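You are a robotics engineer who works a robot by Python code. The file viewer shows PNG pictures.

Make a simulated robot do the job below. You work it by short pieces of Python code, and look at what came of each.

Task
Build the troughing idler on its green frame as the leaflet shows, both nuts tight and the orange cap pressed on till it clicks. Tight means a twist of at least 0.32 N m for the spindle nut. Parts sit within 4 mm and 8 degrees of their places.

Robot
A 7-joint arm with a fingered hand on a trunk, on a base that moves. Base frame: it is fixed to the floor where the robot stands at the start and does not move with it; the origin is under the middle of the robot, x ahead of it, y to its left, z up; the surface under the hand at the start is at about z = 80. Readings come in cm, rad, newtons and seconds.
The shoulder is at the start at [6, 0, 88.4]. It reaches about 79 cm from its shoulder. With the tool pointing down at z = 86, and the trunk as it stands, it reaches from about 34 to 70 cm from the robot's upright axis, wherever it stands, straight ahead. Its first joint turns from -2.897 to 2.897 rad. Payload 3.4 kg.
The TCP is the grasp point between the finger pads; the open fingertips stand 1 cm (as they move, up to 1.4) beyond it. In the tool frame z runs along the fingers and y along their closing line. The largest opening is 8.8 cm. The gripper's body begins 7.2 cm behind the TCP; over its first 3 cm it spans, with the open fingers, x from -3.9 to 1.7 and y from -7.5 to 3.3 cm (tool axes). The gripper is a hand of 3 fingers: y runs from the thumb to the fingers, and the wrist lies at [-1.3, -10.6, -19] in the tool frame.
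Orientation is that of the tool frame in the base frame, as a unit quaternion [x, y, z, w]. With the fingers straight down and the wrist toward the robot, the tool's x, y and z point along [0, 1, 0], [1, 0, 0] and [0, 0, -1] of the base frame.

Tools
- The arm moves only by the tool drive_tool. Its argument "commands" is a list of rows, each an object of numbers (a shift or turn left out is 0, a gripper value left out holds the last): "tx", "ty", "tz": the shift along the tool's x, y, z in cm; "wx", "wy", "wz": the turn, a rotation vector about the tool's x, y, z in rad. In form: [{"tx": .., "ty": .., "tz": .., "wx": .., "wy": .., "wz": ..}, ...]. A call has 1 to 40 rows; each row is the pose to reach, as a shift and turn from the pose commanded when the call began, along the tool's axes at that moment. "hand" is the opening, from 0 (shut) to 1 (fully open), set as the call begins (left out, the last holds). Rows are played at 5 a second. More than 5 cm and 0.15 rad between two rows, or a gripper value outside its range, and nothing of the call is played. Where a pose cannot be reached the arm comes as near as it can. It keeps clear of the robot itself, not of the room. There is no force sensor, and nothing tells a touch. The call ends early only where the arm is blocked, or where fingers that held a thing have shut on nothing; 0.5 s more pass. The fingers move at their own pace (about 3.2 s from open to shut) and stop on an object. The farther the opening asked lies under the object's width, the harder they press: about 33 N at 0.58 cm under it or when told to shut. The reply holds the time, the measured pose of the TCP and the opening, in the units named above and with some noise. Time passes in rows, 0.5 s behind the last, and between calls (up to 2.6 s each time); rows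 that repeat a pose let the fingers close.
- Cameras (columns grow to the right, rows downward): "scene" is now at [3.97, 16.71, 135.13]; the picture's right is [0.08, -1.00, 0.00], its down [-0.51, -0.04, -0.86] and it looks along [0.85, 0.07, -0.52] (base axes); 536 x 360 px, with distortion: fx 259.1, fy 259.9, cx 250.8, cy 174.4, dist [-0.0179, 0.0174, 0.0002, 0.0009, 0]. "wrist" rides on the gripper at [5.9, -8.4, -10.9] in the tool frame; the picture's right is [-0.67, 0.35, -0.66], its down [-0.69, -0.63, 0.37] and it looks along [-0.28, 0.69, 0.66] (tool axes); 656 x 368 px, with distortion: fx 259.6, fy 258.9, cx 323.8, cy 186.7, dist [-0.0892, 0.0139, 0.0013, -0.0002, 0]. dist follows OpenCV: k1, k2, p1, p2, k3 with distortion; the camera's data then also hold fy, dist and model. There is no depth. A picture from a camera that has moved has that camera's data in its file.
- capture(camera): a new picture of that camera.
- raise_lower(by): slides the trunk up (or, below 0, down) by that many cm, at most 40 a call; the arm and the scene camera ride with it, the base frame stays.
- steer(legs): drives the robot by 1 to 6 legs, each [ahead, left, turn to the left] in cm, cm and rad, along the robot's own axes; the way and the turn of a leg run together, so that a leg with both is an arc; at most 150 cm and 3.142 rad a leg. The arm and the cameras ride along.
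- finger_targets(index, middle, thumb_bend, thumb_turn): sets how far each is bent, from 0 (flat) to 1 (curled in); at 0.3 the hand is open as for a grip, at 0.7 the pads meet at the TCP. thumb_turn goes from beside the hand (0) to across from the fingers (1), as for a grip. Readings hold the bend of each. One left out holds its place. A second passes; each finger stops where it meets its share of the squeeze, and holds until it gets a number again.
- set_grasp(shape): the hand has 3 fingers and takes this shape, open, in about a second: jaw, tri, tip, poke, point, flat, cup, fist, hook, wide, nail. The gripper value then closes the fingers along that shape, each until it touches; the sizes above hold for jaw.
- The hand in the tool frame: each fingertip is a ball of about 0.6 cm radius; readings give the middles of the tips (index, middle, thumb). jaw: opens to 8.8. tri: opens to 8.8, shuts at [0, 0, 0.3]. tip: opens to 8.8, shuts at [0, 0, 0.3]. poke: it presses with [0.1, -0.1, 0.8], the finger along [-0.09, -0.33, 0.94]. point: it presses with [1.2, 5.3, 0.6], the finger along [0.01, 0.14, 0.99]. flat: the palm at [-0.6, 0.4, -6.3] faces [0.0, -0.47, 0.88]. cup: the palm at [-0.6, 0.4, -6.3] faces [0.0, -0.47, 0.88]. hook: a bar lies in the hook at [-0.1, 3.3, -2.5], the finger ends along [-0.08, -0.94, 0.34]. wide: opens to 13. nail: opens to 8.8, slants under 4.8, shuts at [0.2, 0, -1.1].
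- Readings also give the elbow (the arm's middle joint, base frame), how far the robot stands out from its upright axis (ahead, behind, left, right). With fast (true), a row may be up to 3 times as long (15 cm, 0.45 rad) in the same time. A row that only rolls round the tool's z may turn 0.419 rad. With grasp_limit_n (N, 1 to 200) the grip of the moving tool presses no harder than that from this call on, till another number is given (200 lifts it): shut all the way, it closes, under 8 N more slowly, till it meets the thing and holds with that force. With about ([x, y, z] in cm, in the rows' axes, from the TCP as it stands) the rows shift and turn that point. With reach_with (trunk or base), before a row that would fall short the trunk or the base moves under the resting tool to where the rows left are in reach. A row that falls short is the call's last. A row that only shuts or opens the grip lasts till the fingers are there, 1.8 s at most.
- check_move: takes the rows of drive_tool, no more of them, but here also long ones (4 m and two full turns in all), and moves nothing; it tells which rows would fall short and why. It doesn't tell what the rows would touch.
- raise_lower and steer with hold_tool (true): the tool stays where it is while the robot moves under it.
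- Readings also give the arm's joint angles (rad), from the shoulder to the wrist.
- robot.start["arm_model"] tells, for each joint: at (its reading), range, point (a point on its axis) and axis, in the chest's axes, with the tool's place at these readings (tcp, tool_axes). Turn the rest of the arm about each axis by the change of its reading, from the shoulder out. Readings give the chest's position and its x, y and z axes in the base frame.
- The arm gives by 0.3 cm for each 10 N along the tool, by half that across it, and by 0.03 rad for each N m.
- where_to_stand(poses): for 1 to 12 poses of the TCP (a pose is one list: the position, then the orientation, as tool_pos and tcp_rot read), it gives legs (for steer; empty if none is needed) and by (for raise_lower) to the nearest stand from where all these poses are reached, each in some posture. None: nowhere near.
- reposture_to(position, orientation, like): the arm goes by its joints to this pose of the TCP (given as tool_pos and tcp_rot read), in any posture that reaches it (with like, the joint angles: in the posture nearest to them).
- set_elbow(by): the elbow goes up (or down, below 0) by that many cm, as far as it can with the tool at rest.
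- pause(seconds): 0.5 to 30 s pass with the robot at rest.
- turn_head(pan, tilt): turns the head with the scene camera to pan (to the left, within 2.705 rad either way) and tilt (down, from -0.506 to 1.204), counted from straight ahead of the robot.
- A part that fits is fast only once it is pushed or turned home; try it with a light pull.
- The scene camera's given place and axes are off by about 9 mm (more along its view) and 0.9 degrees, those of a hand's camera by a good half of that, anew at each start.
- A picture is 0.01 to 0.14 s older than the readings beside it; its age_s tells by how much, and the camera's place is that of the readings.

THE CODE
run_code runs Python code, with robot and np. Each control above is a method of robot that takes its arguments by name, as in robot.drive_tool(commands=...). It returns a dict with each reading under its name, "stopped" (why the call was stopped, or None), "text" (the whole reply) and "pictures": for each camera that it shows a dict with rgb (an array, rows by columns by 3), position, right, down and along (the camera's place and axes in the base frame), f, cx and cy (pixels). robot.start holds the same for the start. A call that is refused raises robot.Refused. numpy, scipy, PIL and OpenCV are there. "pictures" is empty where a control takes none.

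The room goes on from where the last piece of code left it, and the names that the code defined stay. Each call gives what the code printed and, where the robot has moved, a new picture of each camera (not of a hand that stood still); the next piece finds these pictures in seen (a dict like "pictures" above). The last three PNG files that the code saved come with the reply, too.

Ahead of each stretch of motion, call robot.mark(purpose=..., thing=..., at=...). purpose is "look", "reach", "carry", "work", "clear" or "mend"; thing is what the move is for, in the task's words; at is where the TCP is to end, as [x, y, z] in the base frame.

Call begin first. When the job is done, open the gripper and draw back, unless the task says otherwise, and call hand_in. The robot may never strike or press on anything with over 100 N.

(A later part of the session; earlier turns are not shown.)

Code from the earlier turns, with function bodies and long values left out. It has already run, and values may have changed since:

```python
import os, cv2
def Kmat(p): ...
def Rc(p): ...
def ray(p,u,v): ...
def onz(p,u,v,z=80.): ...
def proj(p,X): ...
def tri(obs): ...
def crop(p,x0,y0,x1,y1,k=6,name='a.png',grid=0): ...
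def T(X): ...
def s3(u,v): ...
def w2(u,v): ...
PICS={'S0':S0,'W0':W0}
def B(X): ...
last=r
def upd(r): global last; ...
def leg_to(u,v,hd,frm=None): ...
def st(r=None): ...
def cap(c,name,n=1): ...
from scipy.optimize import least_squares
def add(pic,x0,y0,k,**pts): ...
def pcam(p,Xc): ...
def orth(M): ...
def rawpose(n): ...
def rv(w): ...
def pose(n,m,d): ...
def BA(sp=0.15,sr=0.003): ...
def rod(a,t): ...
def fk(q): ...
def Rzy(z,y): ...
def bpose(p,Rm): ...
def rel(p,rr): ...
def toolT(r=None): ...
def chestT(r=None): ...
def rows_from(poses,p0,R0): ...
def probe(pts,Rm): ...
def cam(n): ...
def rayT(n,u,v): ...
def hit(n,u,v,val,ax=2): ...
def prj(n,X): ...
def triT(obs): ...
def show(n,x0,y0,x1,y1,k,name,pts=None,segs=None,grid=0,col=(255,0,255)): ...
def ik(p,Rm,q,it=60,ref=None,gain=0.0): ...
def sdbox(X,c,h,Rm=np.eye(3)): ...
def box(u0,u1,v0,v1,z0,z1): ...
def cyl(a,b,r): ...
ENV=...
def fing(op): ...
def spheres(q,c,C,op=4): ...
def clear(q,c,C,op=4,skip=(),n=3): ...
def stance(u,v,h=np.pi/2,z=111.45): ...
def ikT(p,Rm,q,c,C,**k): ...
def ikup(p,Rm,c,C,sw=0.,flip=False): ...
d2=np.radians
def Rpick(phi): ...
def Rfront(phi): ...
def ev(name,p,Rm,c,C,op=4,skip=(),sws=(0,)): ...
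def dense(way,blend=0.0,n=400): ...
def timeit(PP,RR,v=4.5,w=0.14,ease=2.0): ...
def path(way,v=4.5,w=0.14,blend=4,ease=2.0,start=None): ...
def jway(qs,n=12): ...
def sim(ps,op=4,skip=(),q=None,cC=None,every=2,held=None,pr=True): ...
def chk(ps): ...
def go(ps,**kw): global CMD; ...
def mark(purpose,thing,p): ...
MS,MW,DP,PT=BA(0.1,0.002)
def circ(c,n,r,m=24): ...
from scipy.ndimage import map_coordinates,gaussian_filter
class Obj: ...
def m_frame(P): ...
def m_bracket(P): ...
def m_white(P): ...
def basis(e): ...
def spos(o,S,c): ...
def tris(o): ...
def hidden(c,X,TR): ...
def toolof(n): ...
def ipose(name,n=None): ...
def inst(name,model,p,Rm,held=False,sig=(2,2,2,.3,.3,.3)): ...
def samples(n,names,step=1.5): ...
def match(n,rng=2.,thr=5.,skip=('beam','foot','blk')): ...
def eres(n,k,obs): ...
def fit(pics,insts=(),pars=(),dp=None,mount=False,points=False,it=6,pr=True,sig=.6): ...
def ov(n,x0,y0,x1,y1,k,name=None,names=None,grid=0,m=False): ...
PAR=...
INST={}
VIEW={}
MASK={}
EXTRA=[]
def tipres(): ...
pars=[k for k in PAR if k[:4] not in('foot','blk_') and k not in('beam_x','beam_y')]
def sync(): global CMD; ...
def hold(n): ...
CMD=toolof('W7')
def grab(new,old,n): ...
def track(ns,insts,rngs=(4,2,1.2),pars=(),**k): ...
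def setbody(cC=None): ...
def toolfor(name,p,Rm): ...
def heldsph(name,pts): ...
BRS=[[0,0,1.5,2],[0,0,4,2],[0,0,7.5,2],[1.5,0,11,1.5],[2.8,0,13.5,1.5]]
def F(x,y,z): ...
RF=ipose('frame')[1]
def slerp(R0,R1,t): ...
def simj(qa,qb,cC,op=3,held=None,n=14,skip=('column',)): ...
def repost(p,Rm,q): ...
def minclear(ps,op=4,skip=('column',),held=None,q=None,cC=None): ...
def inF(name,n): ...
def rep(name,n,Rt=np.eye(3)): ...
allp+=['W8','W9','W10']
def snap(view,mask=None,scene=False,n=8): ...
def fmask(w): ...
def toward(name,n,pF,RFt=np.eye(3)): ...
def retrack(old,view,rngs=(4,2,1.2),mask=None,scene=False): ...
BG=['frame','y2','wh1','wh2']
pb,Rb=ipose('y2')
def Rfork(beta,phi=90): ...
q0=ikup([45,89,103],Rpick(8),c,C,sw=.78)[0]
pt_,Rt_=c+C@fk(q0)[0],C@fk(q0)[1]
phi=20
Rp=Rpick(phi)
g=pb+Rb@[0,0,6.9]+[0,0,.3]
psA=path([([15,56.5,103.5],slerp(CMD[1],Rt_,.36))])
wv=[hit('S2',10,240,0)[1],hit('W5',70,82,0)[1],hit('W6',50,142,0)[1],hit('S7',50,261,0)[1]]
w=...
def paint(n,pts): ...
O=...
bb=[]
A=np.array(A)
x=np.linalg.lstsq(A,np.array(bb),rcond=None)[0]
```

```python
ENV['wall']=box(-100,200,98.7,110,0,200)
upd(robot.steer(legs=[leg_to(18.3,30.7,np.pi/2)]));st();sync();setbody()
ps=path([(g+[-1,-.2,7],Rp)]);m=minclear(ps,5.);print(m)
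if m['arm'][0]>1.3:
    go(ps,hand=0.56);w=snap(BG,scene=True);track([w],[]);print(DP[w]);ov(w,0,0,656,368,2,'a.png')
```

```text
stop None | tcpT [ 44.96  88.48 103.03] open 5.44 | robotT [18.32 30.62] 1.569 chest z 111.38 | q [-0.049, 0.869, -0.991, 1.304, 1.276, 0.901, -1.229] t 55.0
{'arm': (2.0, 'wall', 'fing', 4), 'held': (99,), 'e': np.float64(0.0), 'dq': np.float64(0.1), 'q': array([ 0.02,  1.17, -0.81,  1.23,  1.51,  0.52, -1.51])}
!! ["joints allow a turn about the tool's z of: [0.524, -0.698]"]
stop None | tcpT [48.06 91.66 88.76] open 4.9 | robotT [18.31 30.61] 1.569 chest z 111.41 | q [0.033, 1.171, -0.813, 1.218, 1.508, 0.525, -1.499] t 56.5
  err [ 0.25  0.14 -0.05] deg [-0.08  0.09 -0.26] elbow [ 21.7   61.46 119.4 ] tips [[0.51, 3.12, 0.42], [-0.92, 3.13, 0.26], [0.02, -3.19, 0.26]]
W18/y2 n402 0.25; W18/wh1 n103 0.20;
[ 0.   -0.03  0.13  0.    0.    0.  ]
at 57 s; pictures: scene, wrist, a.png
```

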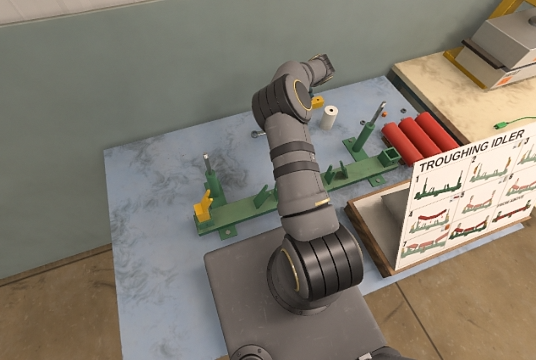

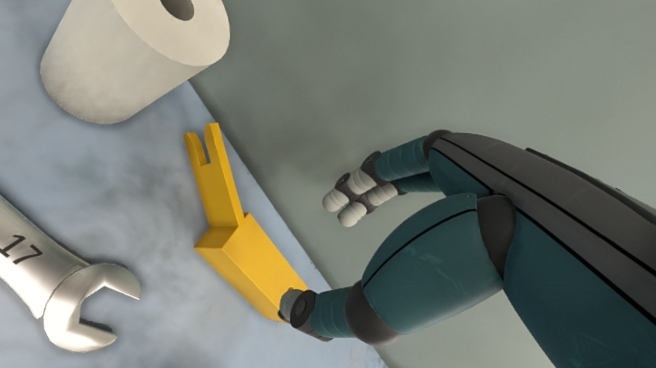

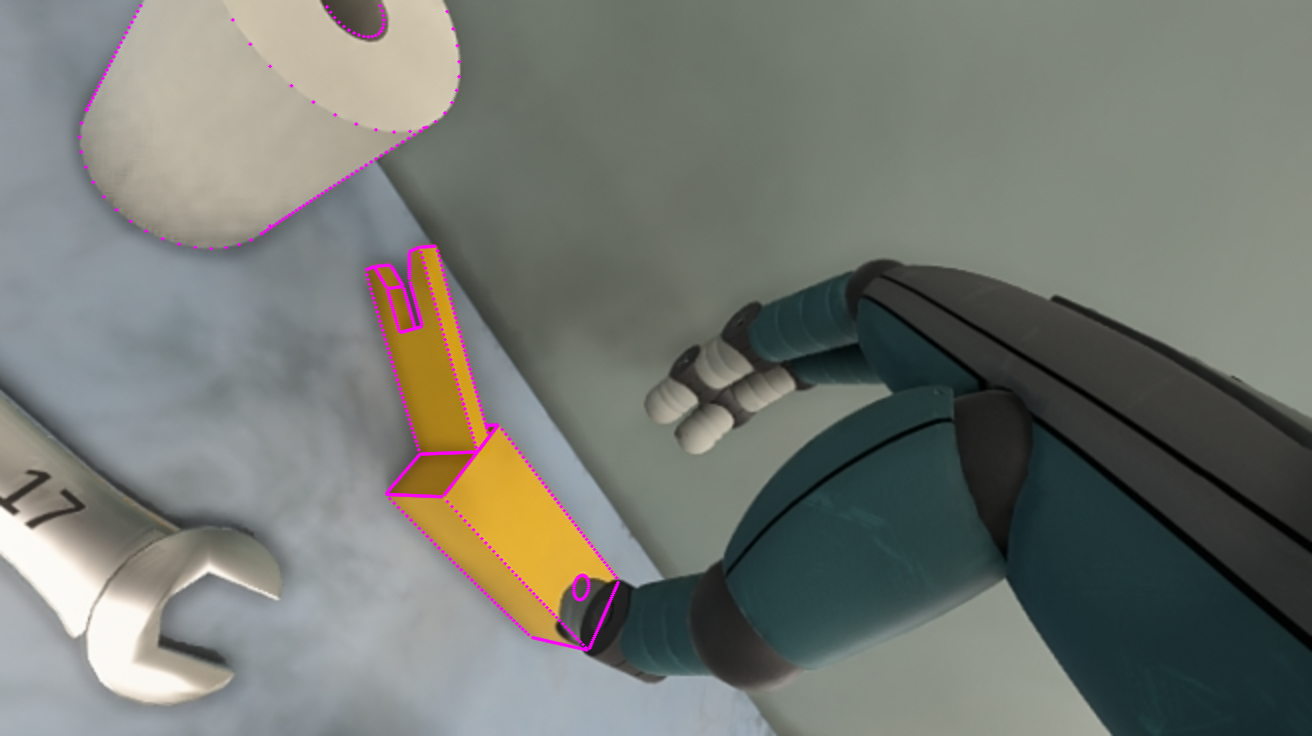

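```python
CMD=toolof(w);g=pb+Rb@[0,0,6.9]+[0,0,.25]
go(path([(g+[-.3,0,2.5],Rp),(g,Rp)],v=2.5,blend=2))
go(hold(1),hand=0.0)
w=snap(['wh1']);grab('y2_a','y2',w);VIEW[w]=['y2_a','wh1'];track([w],['y2_a'],(6,4,2,1.2));b='y2_a';BG=['frame','yL','wh1','wh2'];ENV.pop('y2')
HB2=heldsph(b,BRS);beta=90;foot=np.array([18,80,80.03]);gs,Rup=toolfor(b,foot,rv([0,0,d2(beta)]))
ps=path([(g+[0,-.5,11],Rp),([34,82,96.5],Rpick(-30)),(gs+[0,0,4],Rup),(gs+[0,0,1.5],Rup)],w=.12);sim(ps,3,('column',),held=HB2);chk(ps)
```

```text
!! ["joints allow a turn about the tool's z of: [0.349, -0.524]"]
stop None | tcpT [48.76 91.68 81.76] open 4.94 | robotT [18.31 30.61] 1.569 chest z 111.41 | q [0.127, 1.321, -0.703, 1.098, 1.6, 0.435, -1.604] t 57.8
  err [-0.05 -0.05  0.  ] deg [-0.17 -0.06 -0.16] elbow [ 23.99  61.69 115.46] tips [[0.51, 3.12, 0.42], [-0.92, 3.13, 0.26], [0.02, -3.19, 0.26]]
!! ["joints allow a turn about the tool's z of: [0.349, -0.524]"]
stop None | tcpT [48.76 91.69 81.73] open 2.22 | robotT [18.31 30.61] 1.569 chest z 111.41 | q [0.127, 1.323, -0.702, 1.098, 1.602, 0.435, -1.604] t 59.5
  err [-0.05 -0.03 -0.03] deg [-0.14  0.19 -0.16] elbow [ 23.8   61.91 115.07] tips [[0.5, 1.68, 0.36], [-0.92, 1.9, 0.34], [0.03, -1.88, 0.24]]
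W19/y2_a n372 0.21; W19/wh1 n25 0.18;
y2_a [-6.5  -0.09  2.64] rot [-0.09 -0.2  -0.44] sd [0.01 0.01 0.01 0.13 0.07 0.05]
0 [48.81 91.62 83.93] [ 0.11  1.27 -0.72  1.13  1.58  0.46 -1.59] e0.0 dq0.05 [(2.6, 'wall', 'fing'), (2.9, 'table', 'tip')] (1.6, 'table')
2 [47.97 90.73 92.34] [ 0.03  1.08 -0.83  1.25  1.43  0.61 -1.44] e0.0 dq0.10 [(3.5, 'wall', 'fing'), (6.7, 'wh2', 'tip')] (3.7, 'wh1')
4 [44.04 88.25 93.96] [ 0.03  0.95 -0.81  1.38  1.43  0.78 -1.4 ] e0.0 dq0.08 [(6.0, 'wall', 'fing'), (7.0, 'wh1', 'tip')] (4.6, 'wh2')
6 [40.11 85.8  94.96] [ 0.05  0.86 -0.77  1.5   1.44  0.94 -1.37] e0.0 dq0.08 [(6.8, 'wh1', 'tip'), (8.4, 'wall', 'fing')] (5.6, 'wh2')
8 [36.17 83.35 95.95] [ 0.08  0.79 -0.72  1.61  1.46  1.09 -1.33] e0.0 dq0.07 [(8.0, 'wh1', 'tip'), (10.9, 'wall', 'fing')] (6.6, 'wh1')
10 [31.67 81.74 95.67] [ 0.12  0.77 -0.65  1.7   1.53  1.21 -1.32] e0.0 dq0.05 [(9.3, 'wh1', 'fing'), (9.7, 'spR', 'hand0')] (7.1, 'wh1')
12 [26.49 81.11 93.89] [ 0.15  0.82 -0.54  1.77  1.64  1.3  -1.32] e0.0 dq0.06 [(9.6, 'wh1', 'fing'), (9.8, 'spR', 'hand0')] (6.6, 'table')
14 [21.3  80.5  92.09] [ 0.18  0.91 -0.41  1.81  1.76  1.4  -1.34] e0.0 dq0.07 [(7.2, 'forkR', 'hand0'), (10.5, 'table', 'tip')] (4.6, 'table')
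16 [18.29 80.14 88.54] [ 0.21  1.07 -0.31  1.77  1.85  1.46 -1.39] e0.0 dq0.07 [(4.2, 'forkR', 'hand0'), (7.0, 'table', 'tip')] (1.0, 'table')
every row is in reach
at 60 s; pictures: scene, wrist
```

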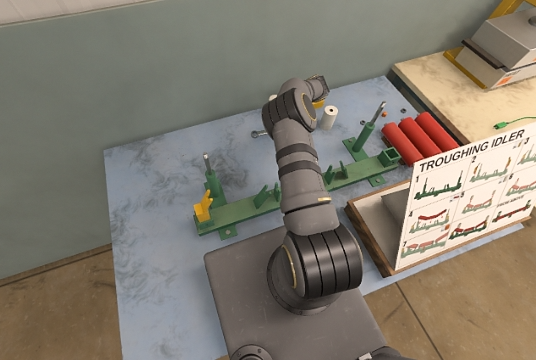

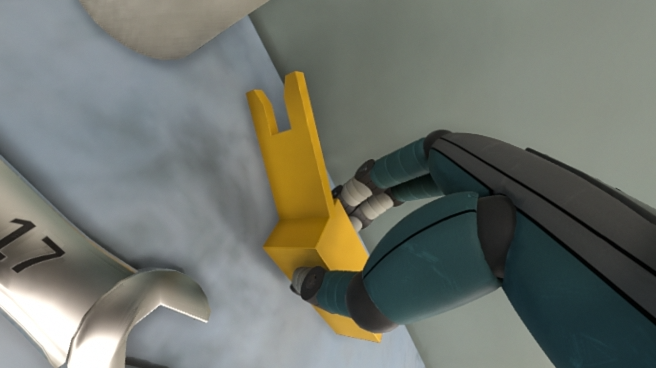

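```python
mark('carry','second yellow bracket (stood up for a new grip)',gs)
go(ps)
b,w=retrack(b,BG,(8,6,4,2,1.2),scene=True);rep(b,w,rv([0,0,np.pi/2]));ov(w,0,0,656,368,2,'a.png');
```

```text
!! ["joints allow a turn about the tool's z of: [2.618, -1.571]"]
stop None | tcpT [17.9  80.25 88.62] open 1.87 | robotT [18.31 30.61] 1.569 chest z 111.39 | q [0.194, 1.061, -0.328, 1.782, 1.859, 1.468, -1.375] t 63.5
  err [-0.39  0.11  0.08] deg [-0.35  0.1  -0.13] elbow [ 24.28  60.17 120.89] tips [[0.57, 1.72, 0.29], [-0.73, 1.67, 0.42], [0.09, -1.89, 0.24]]
W20/y2_20 n390 0.28; W20/wh1 n59 0.10;
y2_20 [-6.38 -0.12  2.8 ] rot [-0.2   1.19 -0.05] sd [0.01 0.01 0.01 0.13 0.07 0.06]
y2_20 W20 in frame [-14.51  20.36   1.58] rot [-0.26  1.36 -0.44] DP [-0.04  0.02  0.03] [ 0.03 -0.02  0.04]
at 63 s; pictures: scene, wrist, a.png
```

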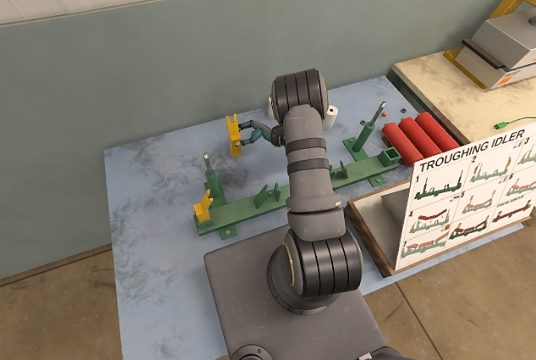

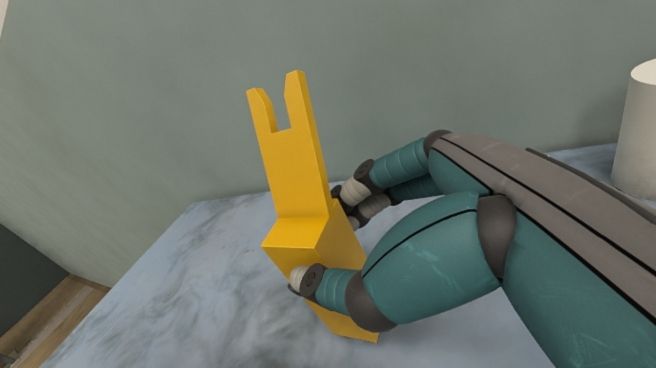

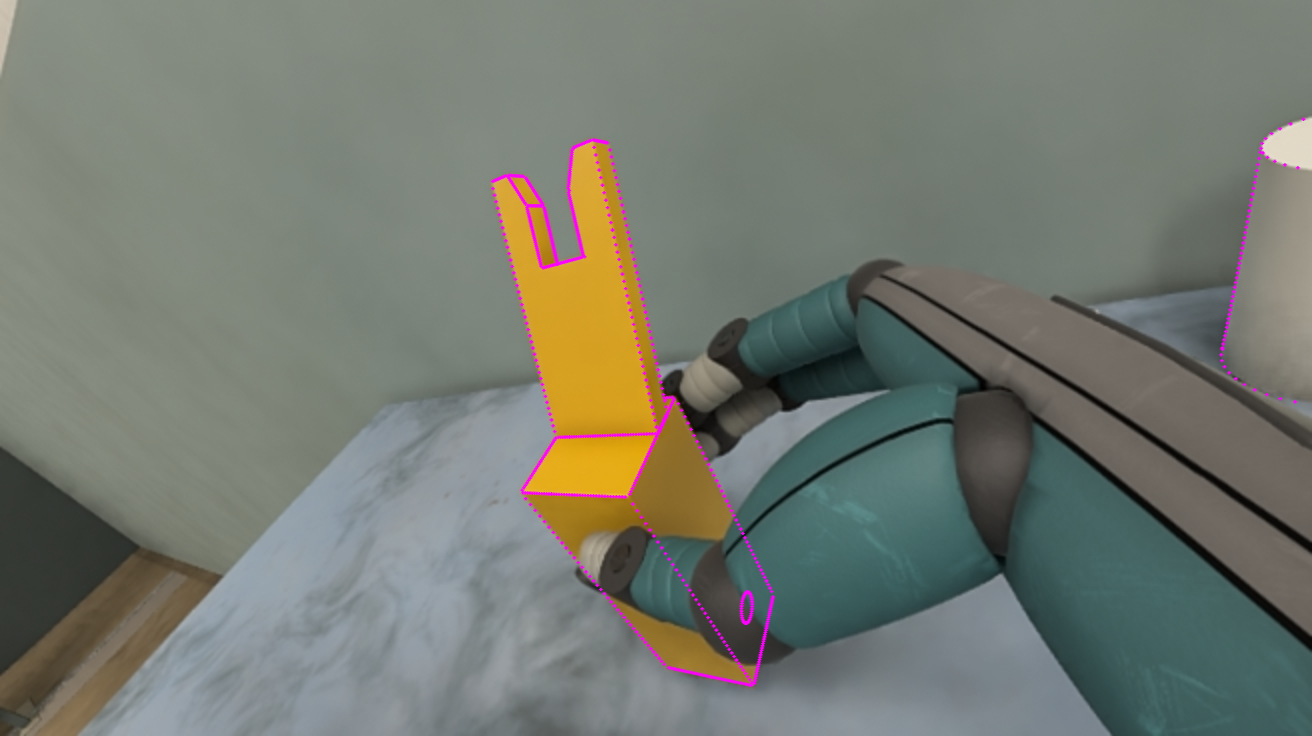

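```python
RB=rv([0,0,np.pi/2]);a=toward(b,w,[-14.5,20.36,-0.08],RB)
go(path([a],v=.7)+[a])
go(hold(1),hand=0.66)
w=snap(BG,scene=True);inst('y2s','bracket',F(-14.5,20.36,0),RF@RB,sig=(1,1,.1,.01,.01,.2));VIEW[w]=['y2s']+BG;track([w],['y2s'],(8,6,4,2,1.2));rep('y2s',w,RB)
def brk(p,Rm):
    Rpl=rv([0,d2(25),0])
    return lambda X:np.minimum(sdbox(X,p+Rm@[0,0,4.5],np.array([1.5,1.5,4.5]),Rm),sdbox(X,p+Rm@[1.9,0,11.72],np.array([.3,1.5,3.1]),Rm@Rpl))
ps_,Rs_=ipose('y2s');ENV['y2s']=brk(ps_,Rs_);be=np.degrees(np.arctan2(Rs_[1,0],Rs_[0,0]))
Rg=Rfork(be,80);dp=Rs_@[np.sin(d2(25)),0,np.cos(d2(25))];gf=ps_+Rs_@[2.27,0,12.5]-1.8*dp-Rg@[-.15,0,.3];print(gf,be)
ps=path([(CMD[0]*.4+gf*.6+[1.,0,.8],slerp(CMD[1],Rg,.45)),(gf,Rg)],blend=6);sim(ps,5.8,('column',),every=1);chk(ps)
```

```text
!! ["joints allow a turn about the tool's z of: [2.618, -1.571]"]
stop None | tcpT [17.95 80.19 87.15] open 1.87 | robotT [18.31 30.61] 1.569 chest z 111.45 | q [0.197, 1.105, -0.321, 1.749, 1.864, 1.457, -1.401] t 64.5
  err [-0.17  0.08  0.25] deg [-0.28  0.38 -0.06] elbow [ 24.37  60.85 120.08] tips [[0.57, 1.72, 0.29], [-0.78, 1.7, 0.31], [0.17, -1.93, 0.36]]
!! ["joints allow a turn about the tool's z of: [2.618, -1.571]"]
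stop None | tcpT [17.77 80.14 86.88] open 6.05 | robotT [18.31 30.61] 1.569 chest z 111.43 | q [0.195, 1.107, -0.321, 1.751, 1.864, 1.452, -1.403] t 66.0
  err [-0.35  0.02 -0.02] deg [-0.49  0.03 -0.13] elbow [ 24.34  60.72 120.11] tips [[0.52, 3.48, 0.4], [-0.94, 3.45, 0.4], [-0.01, -3.7, 0.36]]
W21/y2s n379 0.25; W21/wh1 n51 0.15;
y2s [17.52 80.05 80.22] rot [ 0.31  0.21 -0.21] sd [0.04 0.06 0.04 0.15 0.14 0.17]
y2s W21 in frame [-14.46  20.31   0.19] rot [ 0.31  0.21 -0.17] DP [-0.14  0.05 -0.02] [ 0.04 -0.    0.12]
[17.47 81.63 91.39] 89.82018208777394
0 [18.21 80.24 87.39] [ 0.16  1.06 -0.35  1.77  1.84  1.41 -1.4 ] e0.0 dq0.05 [(1.2, 'y2s', 'tip'), (5.1, 'forkR', 'hand0')] 
1 [18.38 80.49 88.36] [ 0.09  0.96 -0.42  1.81  1.77  1.31 -1.34] e0.0 dq0.10 [(0.9, 'y2s', 'tip'), (6.5, 'table', 'tip')] 
2 [18.54 80.74 89.31] [ 0.    0.88 -0.48  1.82  1.68  1.2  -1.27] e0.0 dq0.10 [(0.7, 'y2s', 'tip'), (7.3, 'table', 'tip')] 
3 [18.57 80.96 90.06] [-0.09  0.82 -0.54  1.82  1.58  1.1  -1.19] e0.0 dq0.10 [(1.0, 'y2s', 'tip'), (7.9, 'table', 'tip')] 
4 [18.45 81.14 90.56] [-0.18  0.78 -0.6   1.81  1.47  1.01 -1.08] e0.0 dq0.12 [(1.5, 'y2s', 'tip'), (8.3, 'table', 'tip')] 
5 [18.19 81.29 90.82] [-0.28  0.75 -0.66  1.79  1.34  0.94 -0.96] e0.0 dq0.13 [(1.5, 'y2s', 'hand5'), (8.5, 'table', 'tip')] 
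6 [17.9  81.43 91.05] [-0.39  0.76 -0.72  1.75  1.2   0.89 -0.83] e0.0 dq0.14 [(1.2, 'y2s', 'hand5'), (8.6, 'table', 'tip')] 
7 [17.61 81.56 91.28] [-0.49  0.78 -0.78  1.71  1.05  0.87 -0.69] e0.0 dq0.14 [(1.2, 'y2s', 'hand5'), (8.8, 'table', 'tip')] 
8 [17.47 81.63 91.39] [-0.54  0.8  -0.82  1.68  0.99  0.88 -0.62] e0.0 dq0.07 [(1.3, 'y2s', 'hand5'), (8.9, 'table', 'tip')] 
every row is in reach
at 66 s; pictures: scene, wrist
```

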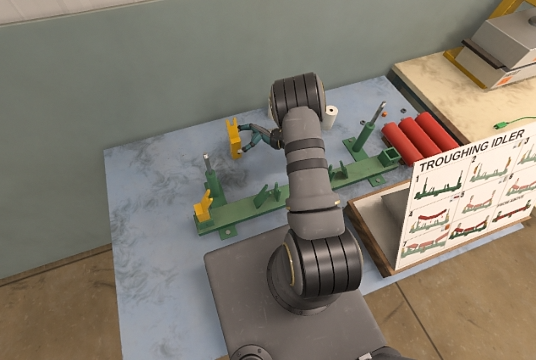

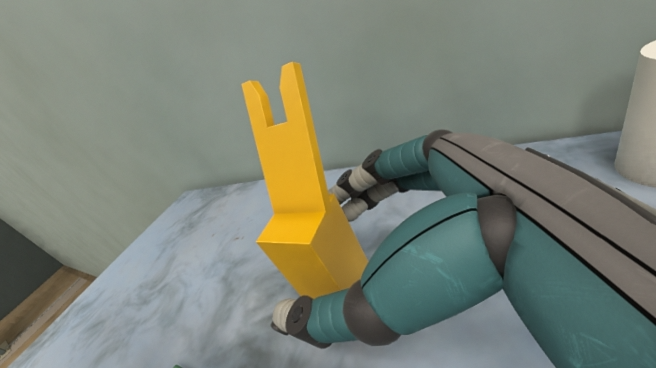

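```python
EXTRA.append(lambda:(ipose('y2s')[0][2]-ipose('frame')[0][2])/.02)
VIEW['S21']=['y2s']+BG;MASK['S21']=[[(240,122),(270,122),(270,65),(330,65),(340,180),(365,280),(280,280),(275,150),(240,148)],[(400,160),(536,110),(536,230),(385,280)]]
track(['S21'],[])
allp+=['W14','W16','W17','W18','W21','S21']
for rng in (1.5,1.2):
    for n in allp: match(n,rng)
    ins=sorted({k for n in allp for k in VIEW[n]});fit(allp,ins,pars,mount=True,points=True,it=3,pr=rng==1.2)
ps_,Rs_=ipose('y2s');ENV['y2s']=brk(ps_,Rs_);be=np.degrees(np.arctan2(Rs_[1,0],Rs_[0,0]));CMD=toolof('W21')
Rg=Rfork(be,80);dp=Rs_@[np.sin(d2(25)),0,np.cos(d2(25))];gf=ps_+Rs_@[PAR['b_fx'],0,PAR['b_fz']]-1.6*dp-Rg@[-.15,0,.3];print(gf,be)
ps=path([(CMD[0]*.4+gf*.6+[1.,-.6,1.3],slerp(CMD[1],Rg,.45)),(gf,Rg)],blend=6);m=minclear(ps,6);print(m)
if m['arm'][0]>=1.0:
    mark('reach','second yellow bracket (by its fork)',gf);go(ps);w=snap(['y2s']+BG,scene=True);track([w],[]);pt,Rt=toolof(w);print(Rt.T@(gf-pt));ov(w,0,0,656,368,2,'a.png')
```

```text
S21/y2s n72 0.20; S21/frame n261 0.16; S21/yL n42 0.10; S21/wh1 n14 0.43; S21/wh2 n8 0.14;
S0/frame n243 0.14; S0/y2 n52 0.13; S0/wh1 n42 0.26; S0/wh2 n42 0.14; S2/frame n423 0.14; S2/y1 n78 0.10; S2/y2 n50 0.09; S2/wh1 n60 0.13; S2/wh2 n51 0.12; S3/frame n221 0.16; S3/y2 n26 0.20; S3/wh1 n50 0.17; S3/wh2 n14 0.14; S4/frame n215 0.19; S4/y1 n57 0.07; S4/y2 n44 0.09; S4/wh1 n53 0.19; S4/wh2 n43 0.25; S7/frame n304 0.15; W0/frame n691 0.16; W0/y1 n125 0.14; W0/y2 n95 0.12; W0/wh1 n20 0.31; W0/wh2 n67 0.16; W5/frame n268 0.13; W5/y1 n14 0.19; W5/wh1 n30 0.17; W6/frame n261 0.22; W6/y1 n52 0.15; W6/wh2 n26 0.23; W7/y1 n474 0.23; W7/y2 n211 0.14; W7/wh1 n144 0.12; W7/wh2 n51 0.12; W8/y1a n468 0.24; W8/y2 n60 0.11; W8/wh1 n80 0.09; W8/wh2 n15 0.10; W9/y1b n434 0.20; W9/frame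 n409 0.16; W9/y2 n124 0.19; W9/wh1 n106 0.13; W9/wh2 n110 0.19; W10/y1c n419 0.16; W10/frame n552 0.23; W10/y2 n64 0.11; W10/wh1 n72 0.18; W10/wh2 n39 0.18; W14/y1c_14 n323 0.16; W14/frame n569 0.19; W14/y2 n71 0.15; W14/wh1 n62 0.15; W14/wh2 n49 0.37; W16/yL n319 0.20; W16/frame n583 0.20; W16/y2 n95 0.16; W16/wh1 n70 0.15; W16/wh2 n72 0.18; W17/frame n80 0.15; W17/y2 n208 0.19; W17/wh1 n129 0.10; W17/wh2 n118 0.11; W18/y2 n401 0.18; W18/wh1 n118 0.13; W21/y2s n380 0.22; W21/wh1 n50 0.19; S21/y2s n74 0.18; S21/frame n262 0.17; S21/yL n42 0.08; S21/wh1 n16 0.60; S21/wh2 n8 0.14;
frame [31.98 59.74 80.01] rot [ 0.    0.   -0.05] sd [0.04 0.04 0.04 0.05]
wh1 [36.47 92.43 80.  ] rot [0. 0. 0.] sd [0.05 0.05 0.04]
wh2 [52.35 81.34 80.01] rot [0. 0. 0.] sd [0.05 0.06 0.04]
y1 [44.71 77.19 81.5 ] rot [ 0.    0.   -0.13] sd [0.05 0.05 0.04 0.08]
y1a [-4.84 -0.18  4.36] rot [ 0.9  -0.02  1.04] sd [0.03 0.04 0.04 0.1  0.07 0.1 ]
y1b [-4.53 -0.34  4.54] rot [-1.41  2.2   2.32] sd [0.03 0.04 0.05 0.11 0.08 0.1 ]
y1c [-4.7  -0.29  4.42] rot [-1.16  0.7   0.85] sd [0.03 0.04 0.04 0.1  0.07 0.1 ]
y1c_14 [-4.79 -0.14  4.31] rot [ 0.03 -0.11  0.  ] sd [0.04 0.05 0.05 0.14 0.11 0.15]
y2 [55.76 91.68 81.48] rot [ 0.    0.   -0.11] sd [0.06 0.06 0.04 0.08]
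y2s [17.59 80.16 80.04] rot [ 0.37  0.09 -0.26] sd [0.05 0.06 0.04 0.15 0.12 0.16]
yL [ 2.04 59.81 83.27] rot [ 0.24 -0.24  0.32] sd [0.05 0.05 0.05 0.19 0.18 0.19]
beam_z 2.968(0.02), sock_x 29.991(0.03), sock_o 2.056(0.00), sock_i 1.560(0.00), sock_z 7.143(0.02), hole_z 5.210(0.03), hole_r 0.431(0.02), post_x 24.999(0.02), post_y 8.515(0.01), post_z 12.930(0.02), post_r 1.350(0.00), sp_z1 21.216(0.30), sp_r 0.547(0.00), sp_z2 22.529(0.03), sp_r2 0.391(0.01), fc_x 8.499(0.01), fc_z 7.810(0.02), fw_x 12.323(0.02), fw_z 8.564(0.02), f_t 0.585(0.00), f_w 1.477(0.00), al 0.435(0.00), slot_h 2.226(0.00), slot_w 0.604(0.00), slot_W 0.958(0.00), slot_c 1.429(0.01), b_a 1.481(0.00), b_L 8.934(0.02), b_hz 1.927(0.03), b_hr 0.433(0.01), b_fx 2.273(0.01), b_fz 12.533(0.02), w_L 7.990(0.01), w_r 2.251(0.00), w_hr 0.641(0.01)
MS [-0.12 -0.14  0.7 ] [ 0.07  0.19 -0.18] MW [-0.24 -0.31  1.8 ] [-0.36  0.17  0.1 ]
[17.52 81.82 91.42] 89.7724004168254
{'arm': (1.2, 'y2s', 'tip', 1), 'held': (99,), 'e': np.float64(0.01), 'dq': np.float64(0.14), 'q': array([-0.54,  0.8 , -0.82,  1.67,  0.98,  0.88, -0.61])}
!! ["joints allow a turn about the tool's z of: [1.92, -1.745]"]
stop None | tcpT [17.46 81.71 91.73] open 6.07 | robotT [18.31 30.61] 1.569 chest z 111.29 | q [-0.532, 0.789, -0.815, 1.672, 0.974, 0.887, -0.613] t 68.3
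  err [-0.06 -0.11  0.31] deg [0.24 0.25 0.16] elbow [ 10.27  55.19 127.75] tips [[0.52, 3.48, 0.4], [-0.94, 3.45, 0.4], [-0.01, -3.7, 0.36]]
W22/y2s n341 0.23; W22/frame n31 0.29;
[0.08 0.11 0.07]
at 68 s; pictures: scene, wrist, a.png
```

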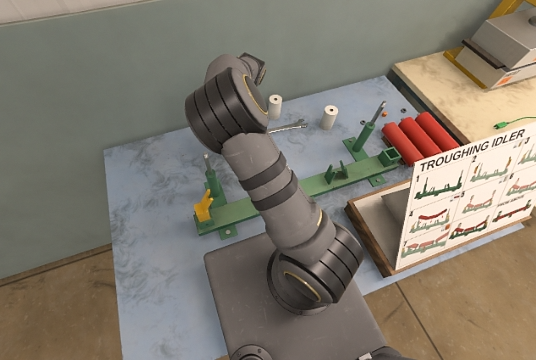

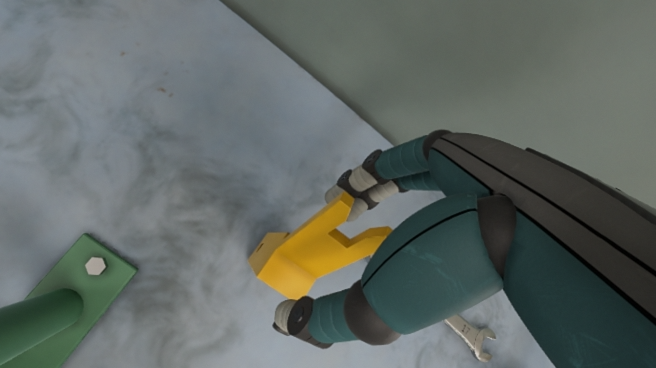

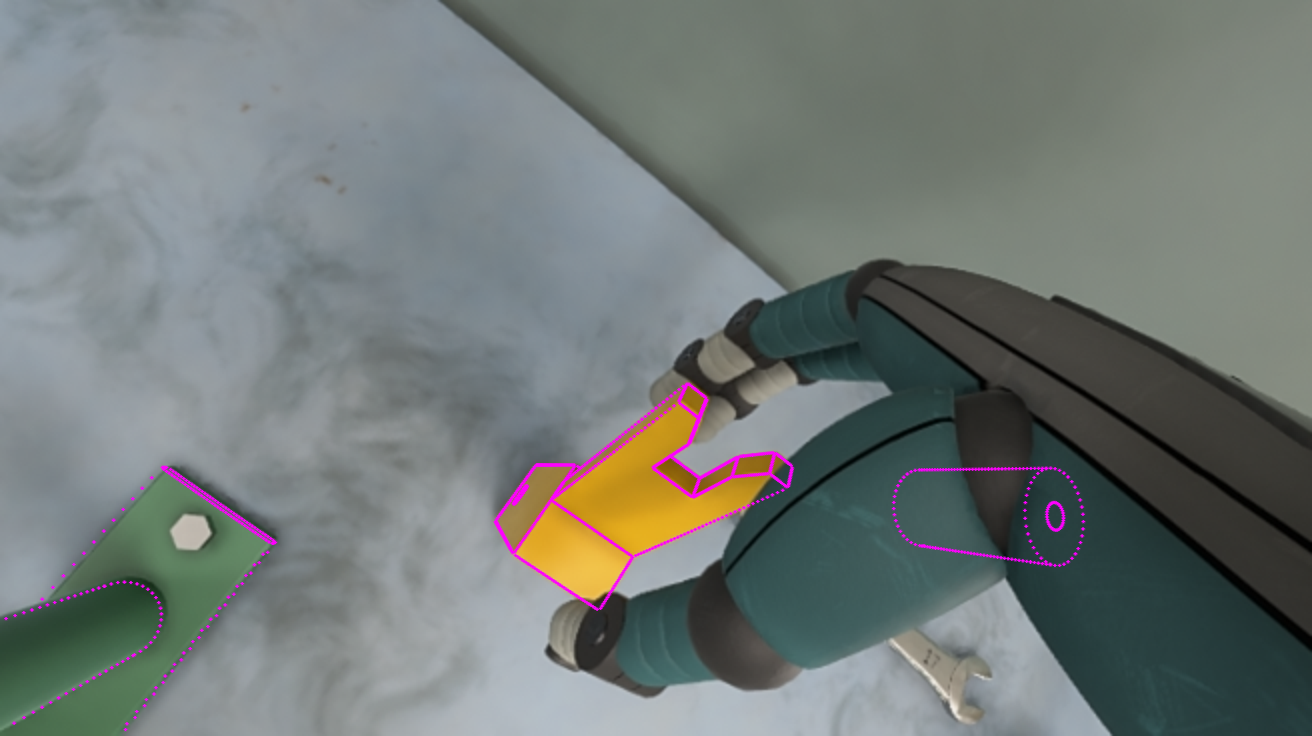

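```python
go(hold(3),hand=0.0)
w=snap(BG,scene=True);grab('y2_f','y2s',w);b='y2_f';VIEW[w]=[b]+BG;track([w],[b],(8,6,4,2,1.2));rep(b,w,RB);ENV.pop('y2s')
ov(w,220,150,440,330,5,'a.png')
HB2=heldsph(b,BRS);RR_=rv([0,0,np.pi]);RF=ipose('frame')[1];pe,Re=toolfor(b,F(30,0,7.15+2.),RF@RR_)
ps=path([(CMD[0]+[1,0,9],slerp(CMD[1],Re,.05)),([44,64,105],slerp(CMD[1],Re,.7)),(pe+[-3,-1,3.5],Re),(pe,Re)],v=4,w=.12);sim(ps,1,('column',),held=HB2);chk(ps+[(pe-[0,0,6.5],Re)])
```

```text
!! ["joints allow a turn about the tool's z of: [1.92, -1.745]"]
stop None | tcpT [17.42 81.72 91.69] open 0.0 | robotT [18.31 30.61] 1.569 chest z 111.29 | q [-0.534, 0.789, -0.815, 1.672, 0.976, 0.885, -0.614] t 71.5
  err [-0.09 -0.1   0.27] deg [0.16 0.23 0.32] elbow [ 10.27  55.19 127.75] tips [[0.46, 0.14, 0.28], [-0.98, 0.7, 0.4], [-0.26, -0.82, 0.22]]
W23/y2_f n132 0.10; W23/frame n49 0.42;
y2_f [-1.87  2.83 10.92] rot [  3.13  -5.12 -15.97] sd [0.02 0.03 0.06 0.13 0.16 0.35]
y2_f W23 in frame [-14.6   19.83   0.38] rot [ 0.04  2.24 16.73] DP [-0.07 -0.06 -0.05] [-0.05 -0.03 -0.02]
0 [17.73 81.82 93.32] [-0.55  0.77 -0.84  1.66  0.94  0.92 -0.6 ] e0.0 dq0.04 [(10.5, 'wall', 'hand5'), (11.0, 'spL', 'cam')] (1.6, 'table')
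2 [ 19.94  80.79 100.24] [-0.55  0.63 -0.93  1.62  0.81  1.08 -0.64] e0.0 dq0.07 [(11.1, 'mast', 'sh'), (11.3, 'wall', 'hand5')] (8.5, 'table')
4 [ 26.06  76.54 101.78] [-0.44  0.53 -0.94  1.7   0.75  1.14 -0.96] e0.0 dq0.17 [(11.1, 'mast', 'sh'), (15.4, 'wall', 'hand5')] (10.0, 'table')
6 [ 32.27  72.2  102.89] [-0.3   0.47 -0.95  1.73  0.68  1.23 -1.29] e0.0 dq0.16 [(11.1, 'mast', 'sh'), (15.9, 'plate', 'upper')] (9.7, 'forkR')
8 [ 38.47  67.86 104.01] [-0.12  0.46 -0.96  1.7   0.62  1.34 -1.63] e0.0 dq0.17 [(11.1, 'mast', 'sh'), (13.9, 'forkR', 'tip')] (4.2, 'forkR')
10 [ 44.9   63.81 104.79] [ 0.09  0.51 -0.94  1.61  0.58  1.45 -1.97] e0.0 dq0.17 [(11.1, 'mast', 'sh'), (11.4, 'spR', 'tip')] (2.5, 'forkR')
12 [ 51.96  60.91 104.33] [ 0.34  0.65 -0.88  1.42  0.58  1.55 -2.3 ] e0.0 dq0.16 [(7.1, 'spR', 'tip'), (9.0, 'leaf', 'cam')] (5.3, 'postR')
14 [ 58.76  59.55 101.84] [ 0.58  0.86 -0.81  1.14  0.62  1.62 -2.51] e0.0 dq0.15 [(4.6, 'spR', 'fing'), (6.8, 'leaf', 'cam')] (2.4, 'sockR')
15 [ 59.97  59.96 100.42] [ 0.63  0.92 -0.79  1.06  0.65  1.62 -2.51] e0.0 dq0.08 [(3.5, 'spR', 'fing'), (6.8, 'leaf', 'cam')] (1.0, 'sockR')
every row is in reach
at 72 s; pictures: scene, wrist, a.png
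```

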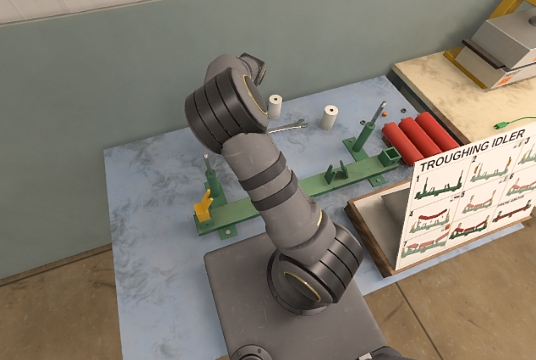

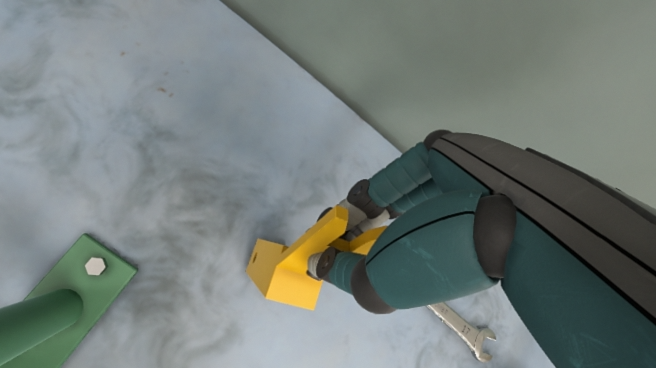

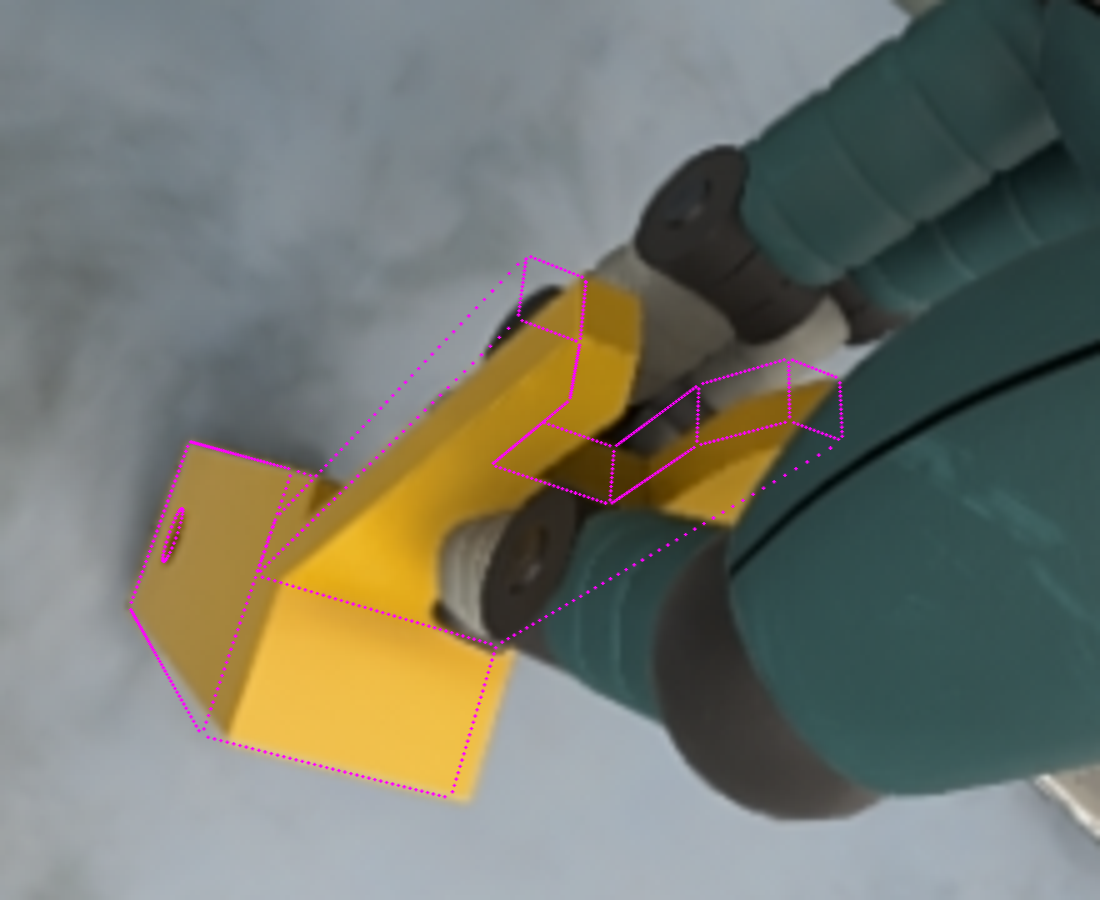

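```python
def pnp(name,n,P3,px):
    def f(x):
        INST[name]['x'][:]=x;p,Rm=ipose(name,n);return np.r_[(prj(n,p+np.array(P3)@Rm.T)-px).ravel(),x*.05]
    o=least_squares(f,INST[name]['x'].copy());print(f(o.x)[:-6].round(1))
def tipc(d,y): al=PAR['al'];h=PAR['slot_h'];return [PAR['b_fx']+d*np.cos(al)+h*np.sin(al),y,PAR['b_fz']-d*np.sin(al)+h*np.cos(al)]
pnp(b,w,[[-1.48,1.48,8.93],[-1.48,-1.48,8.93],[-1.48,1.48,0],[1.48,1.48,0],tipc(.3,1.48),tipc(-.3,1.48),tipc(.3,.96),tipc(-.3,.96)],np.array([(228,735),(470,800),(130,605),(190,440),(585,272),(580,340),(641,297),(640,365)])/5+[219.5,149.5])
track([w],[b],(3,2,1.2));rep(b,w,RB);ov(w,220,150,440,330,5,'a.png')
ph,Rh=ipose(b);al=PAR['al'];Rpl=Rh@rv([0,al,0]);o=ph+Rh@[PAR['b_fx'],0,PAR['b_fz']]
print((np.array(last['fingertips'])-o)@Rpl,last['bend'])
```

```text
[ 0.   0.5 -0.2 -0.2 -0.1 -0.1  0.2 -0.1  0.2  0.4  0.  -0.1  0.2  0.1 -0.4 -0.5]
W23/y2_f n209 0.16; W23/frame n49 0.42;
y2_f [-1.87  2.82 10.94] rot [  3.56  -3.27 -16.19] sd [0.02 0.02 0.03 0.08 0.1  0.22]
y2_f W23 in frame [-14.6   19.82   0.36] rot [-0.35  4.04 16.22] DP [-0.07 -0.06 -0.05] [-0.05 -0.03 -0.02]
[[ 0.57  0.58 -1.42]
 [ 0.72 -0.89 -1.87]
 [-0.55  0.17 -1.53]] [0.7, 0.7, 0.67, 1.0]
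at 72 s; pictures: a.png
```

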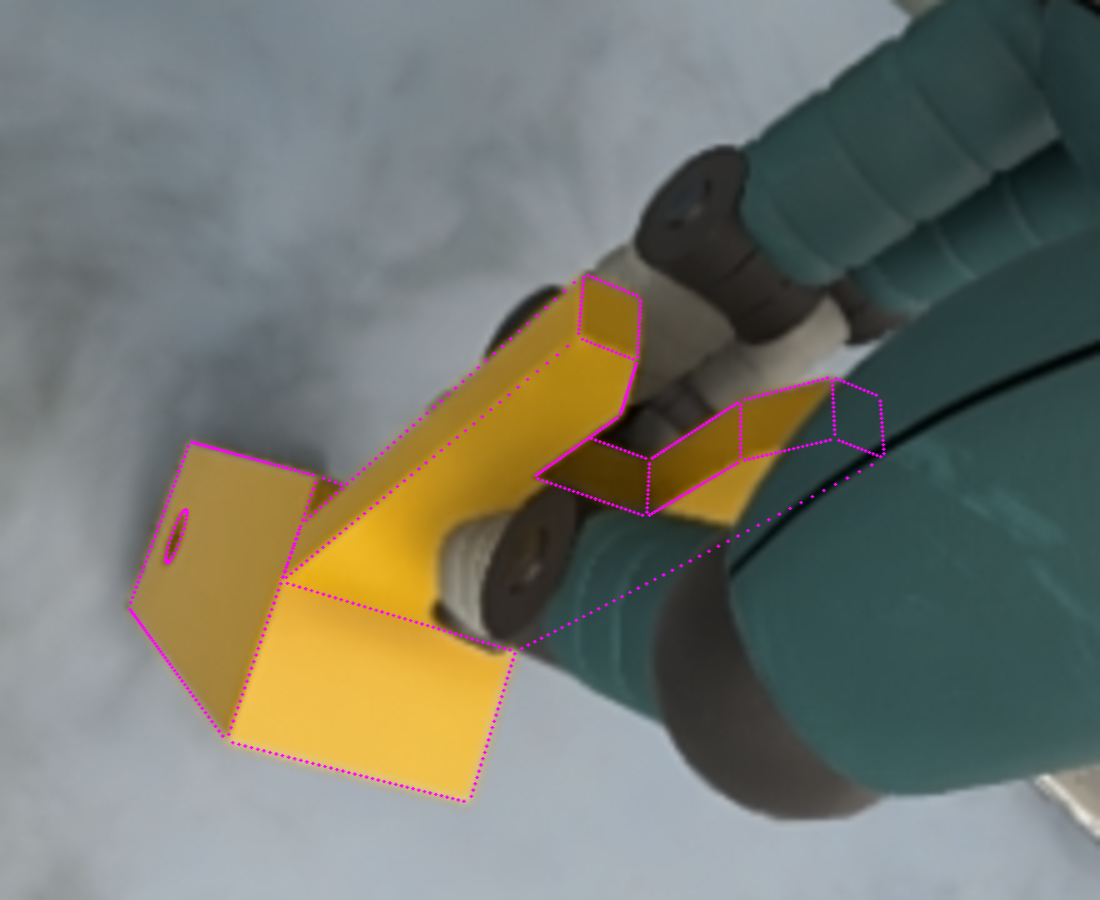

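```python
pe,Re=toolfor(b,F(30,0,7.15+2.5),RF@RR_);mark('carry','second yellow bracket',pe-[0,0,6.3])
go(path([(CMD[0]+[0,0,3],CMD[1])],v=1.5))
b,w=retrack(b,BG,(6,4,2,1.2));rep(b,w,RB);ov(w,220,150,440,330,4,'a.png');
```

```text
!! ["joints allow a turn about the tool's z of: [1.92, -1.745]"]
stop None | tcpT [17.56 81.68 94.65] open 0.0 | robotT [18.31 30.61] 1.569 chest z 111.32 | q [-0.579, 0.749, -0.885, 1.662, 0.941, 0.949, -0.578] t 72.9
  err [ 0.04 -0.14  0.23] deg [0.16 0.23 0.32] elbow [ 10.17  53.88 128.87] tips [[0.44, 0.2, 0.4], [-1.05, 0.6, 0.34], [-0.21, -0.8, 0.18]]
W24/y2_24 n211 0.16; W24/frame n69 0.33;
y2_24 [-1.98  3.02 10.9 ] rot [-1.61  0.17  3.67] sd [0.02 0.02 0.03 0.08 0.1  0.22]
y2_24 W24 in frame [-14.5   19.99   3.21] rot [ 0.57  2.49 12.64] DP [-0.13 -0.04 -0.05] [-0.04  0.01 -0.04]
at 73 s; pictures: scene, wrist, a.png
```

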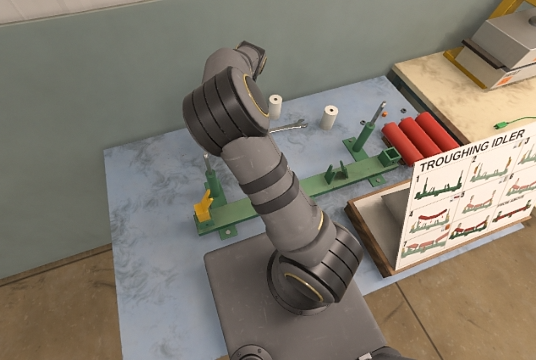

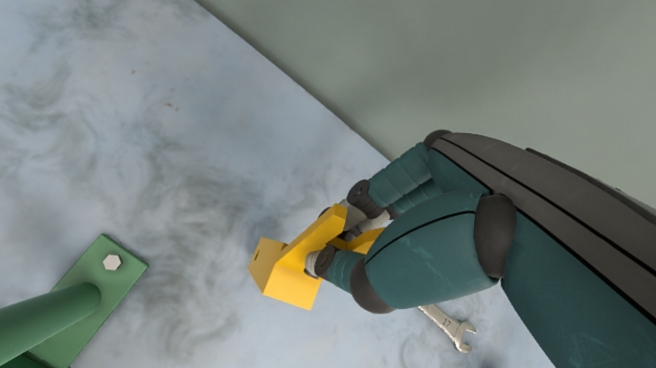

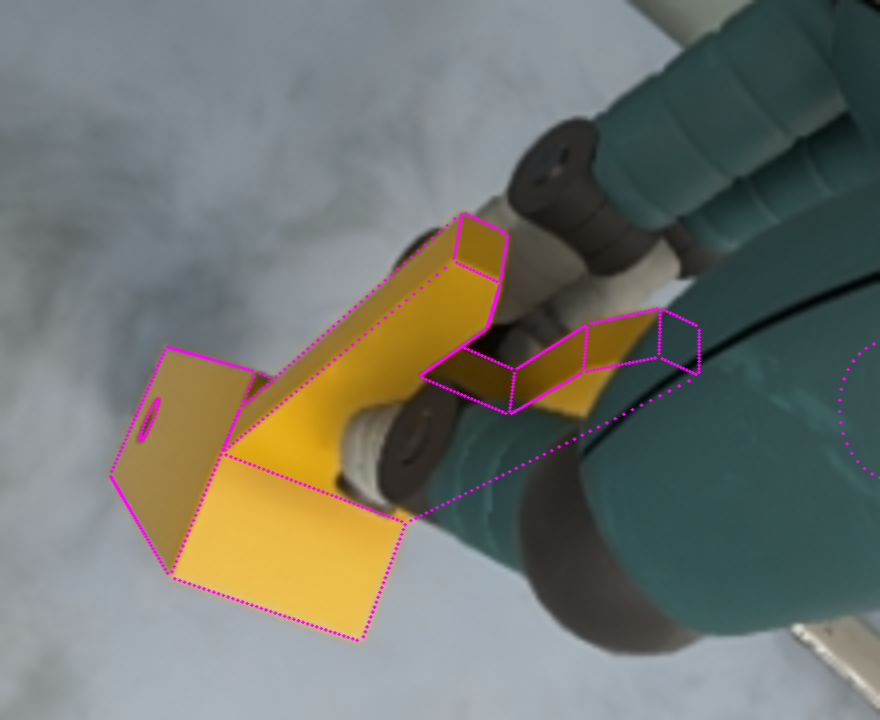

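```python
HB2=heldsph(b,BRS);pe,Re=toolfor(b,F(30,0,7.15+1.8),RF@RR_)
ps=path([(CMD[0]+[2,-1,7],slerp(CMD[1],Re,.08)),([44,64,106],slerp(CMD[1],Re,.7)),(pe+[-3,-1,3.5],Re),(pe,Re)],v=4,w=.12);m=minclear(ps[:-2],1,held=HB2);print(m);chk(ps+[(pe-[0,0,6.3],Re)])
print(minclear(ps+[(pe-[0,0,6.3],Re)],1))
if m['arm'][0]>2 and m['held'][0]>2:
    go(ps);b,w=retrack(b,BG,(8,6,4,2,1.2),scene=True);rep(b,w,RR_);ov(w,180,150,440,368,5,'a.png');
```

```text
{'arm': (6.4, 'spR', 'fing', 12), 'held': (3.4, 'forkR', 9), 'e': np.float64(0.0), 'dq': np.float64(0.19), 'q': array([ 0.44,  0.73, -0.87,  1.32,  0.57,  1.58, -2.51])}
every row is in reach
{'arm': (3.0, 'spR', 'hand5', 15), 'held': (99,), 'e': np.float64(0.0), 'dq': np.float64(0.19), 'q': array([ 0.61,  0.99, -0.77,  1.17,  0.67,  1.46, -2.62])}
!! ["joints allow a turn about the tool's z of: [1.92, -0.873]"]
stop None | tcpT [ 60.12  59.73 100.23] open 0.0 | robotT [18.31 30.61] 1.569 chest z 111.41 | q [0.613, 0.913, -0.796, 1.091, 0.625, 1.602, -2.585] t 76.7
  err [ 0.12  0.09 -0.04] deg [-0.09  0.17  0.37] elbow [ 32.98  53.16 125.24] tips [[0.51, 0.32, 0.35], [-1.01, 0.4, 0.19], [0.17, -0.88, 0.2]]
W25/y2_25 n158 0.10; W25/frame n268 0.20;
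y2_25 [-2.21  2.94 10.8 ] rot [-2.28  1.06 11.15] sd [0.02 0.02 0.03 0.11 0.09 0.24]
y2_25 W25 in frame [30.09  0.16  8.96] rot [  3.87   0.18 -10.47] DP [-0.08 -0.06 -0.08] [-0.07  0.02  0.04]
at 77 s; pictures: scene, wrist, a.png
```

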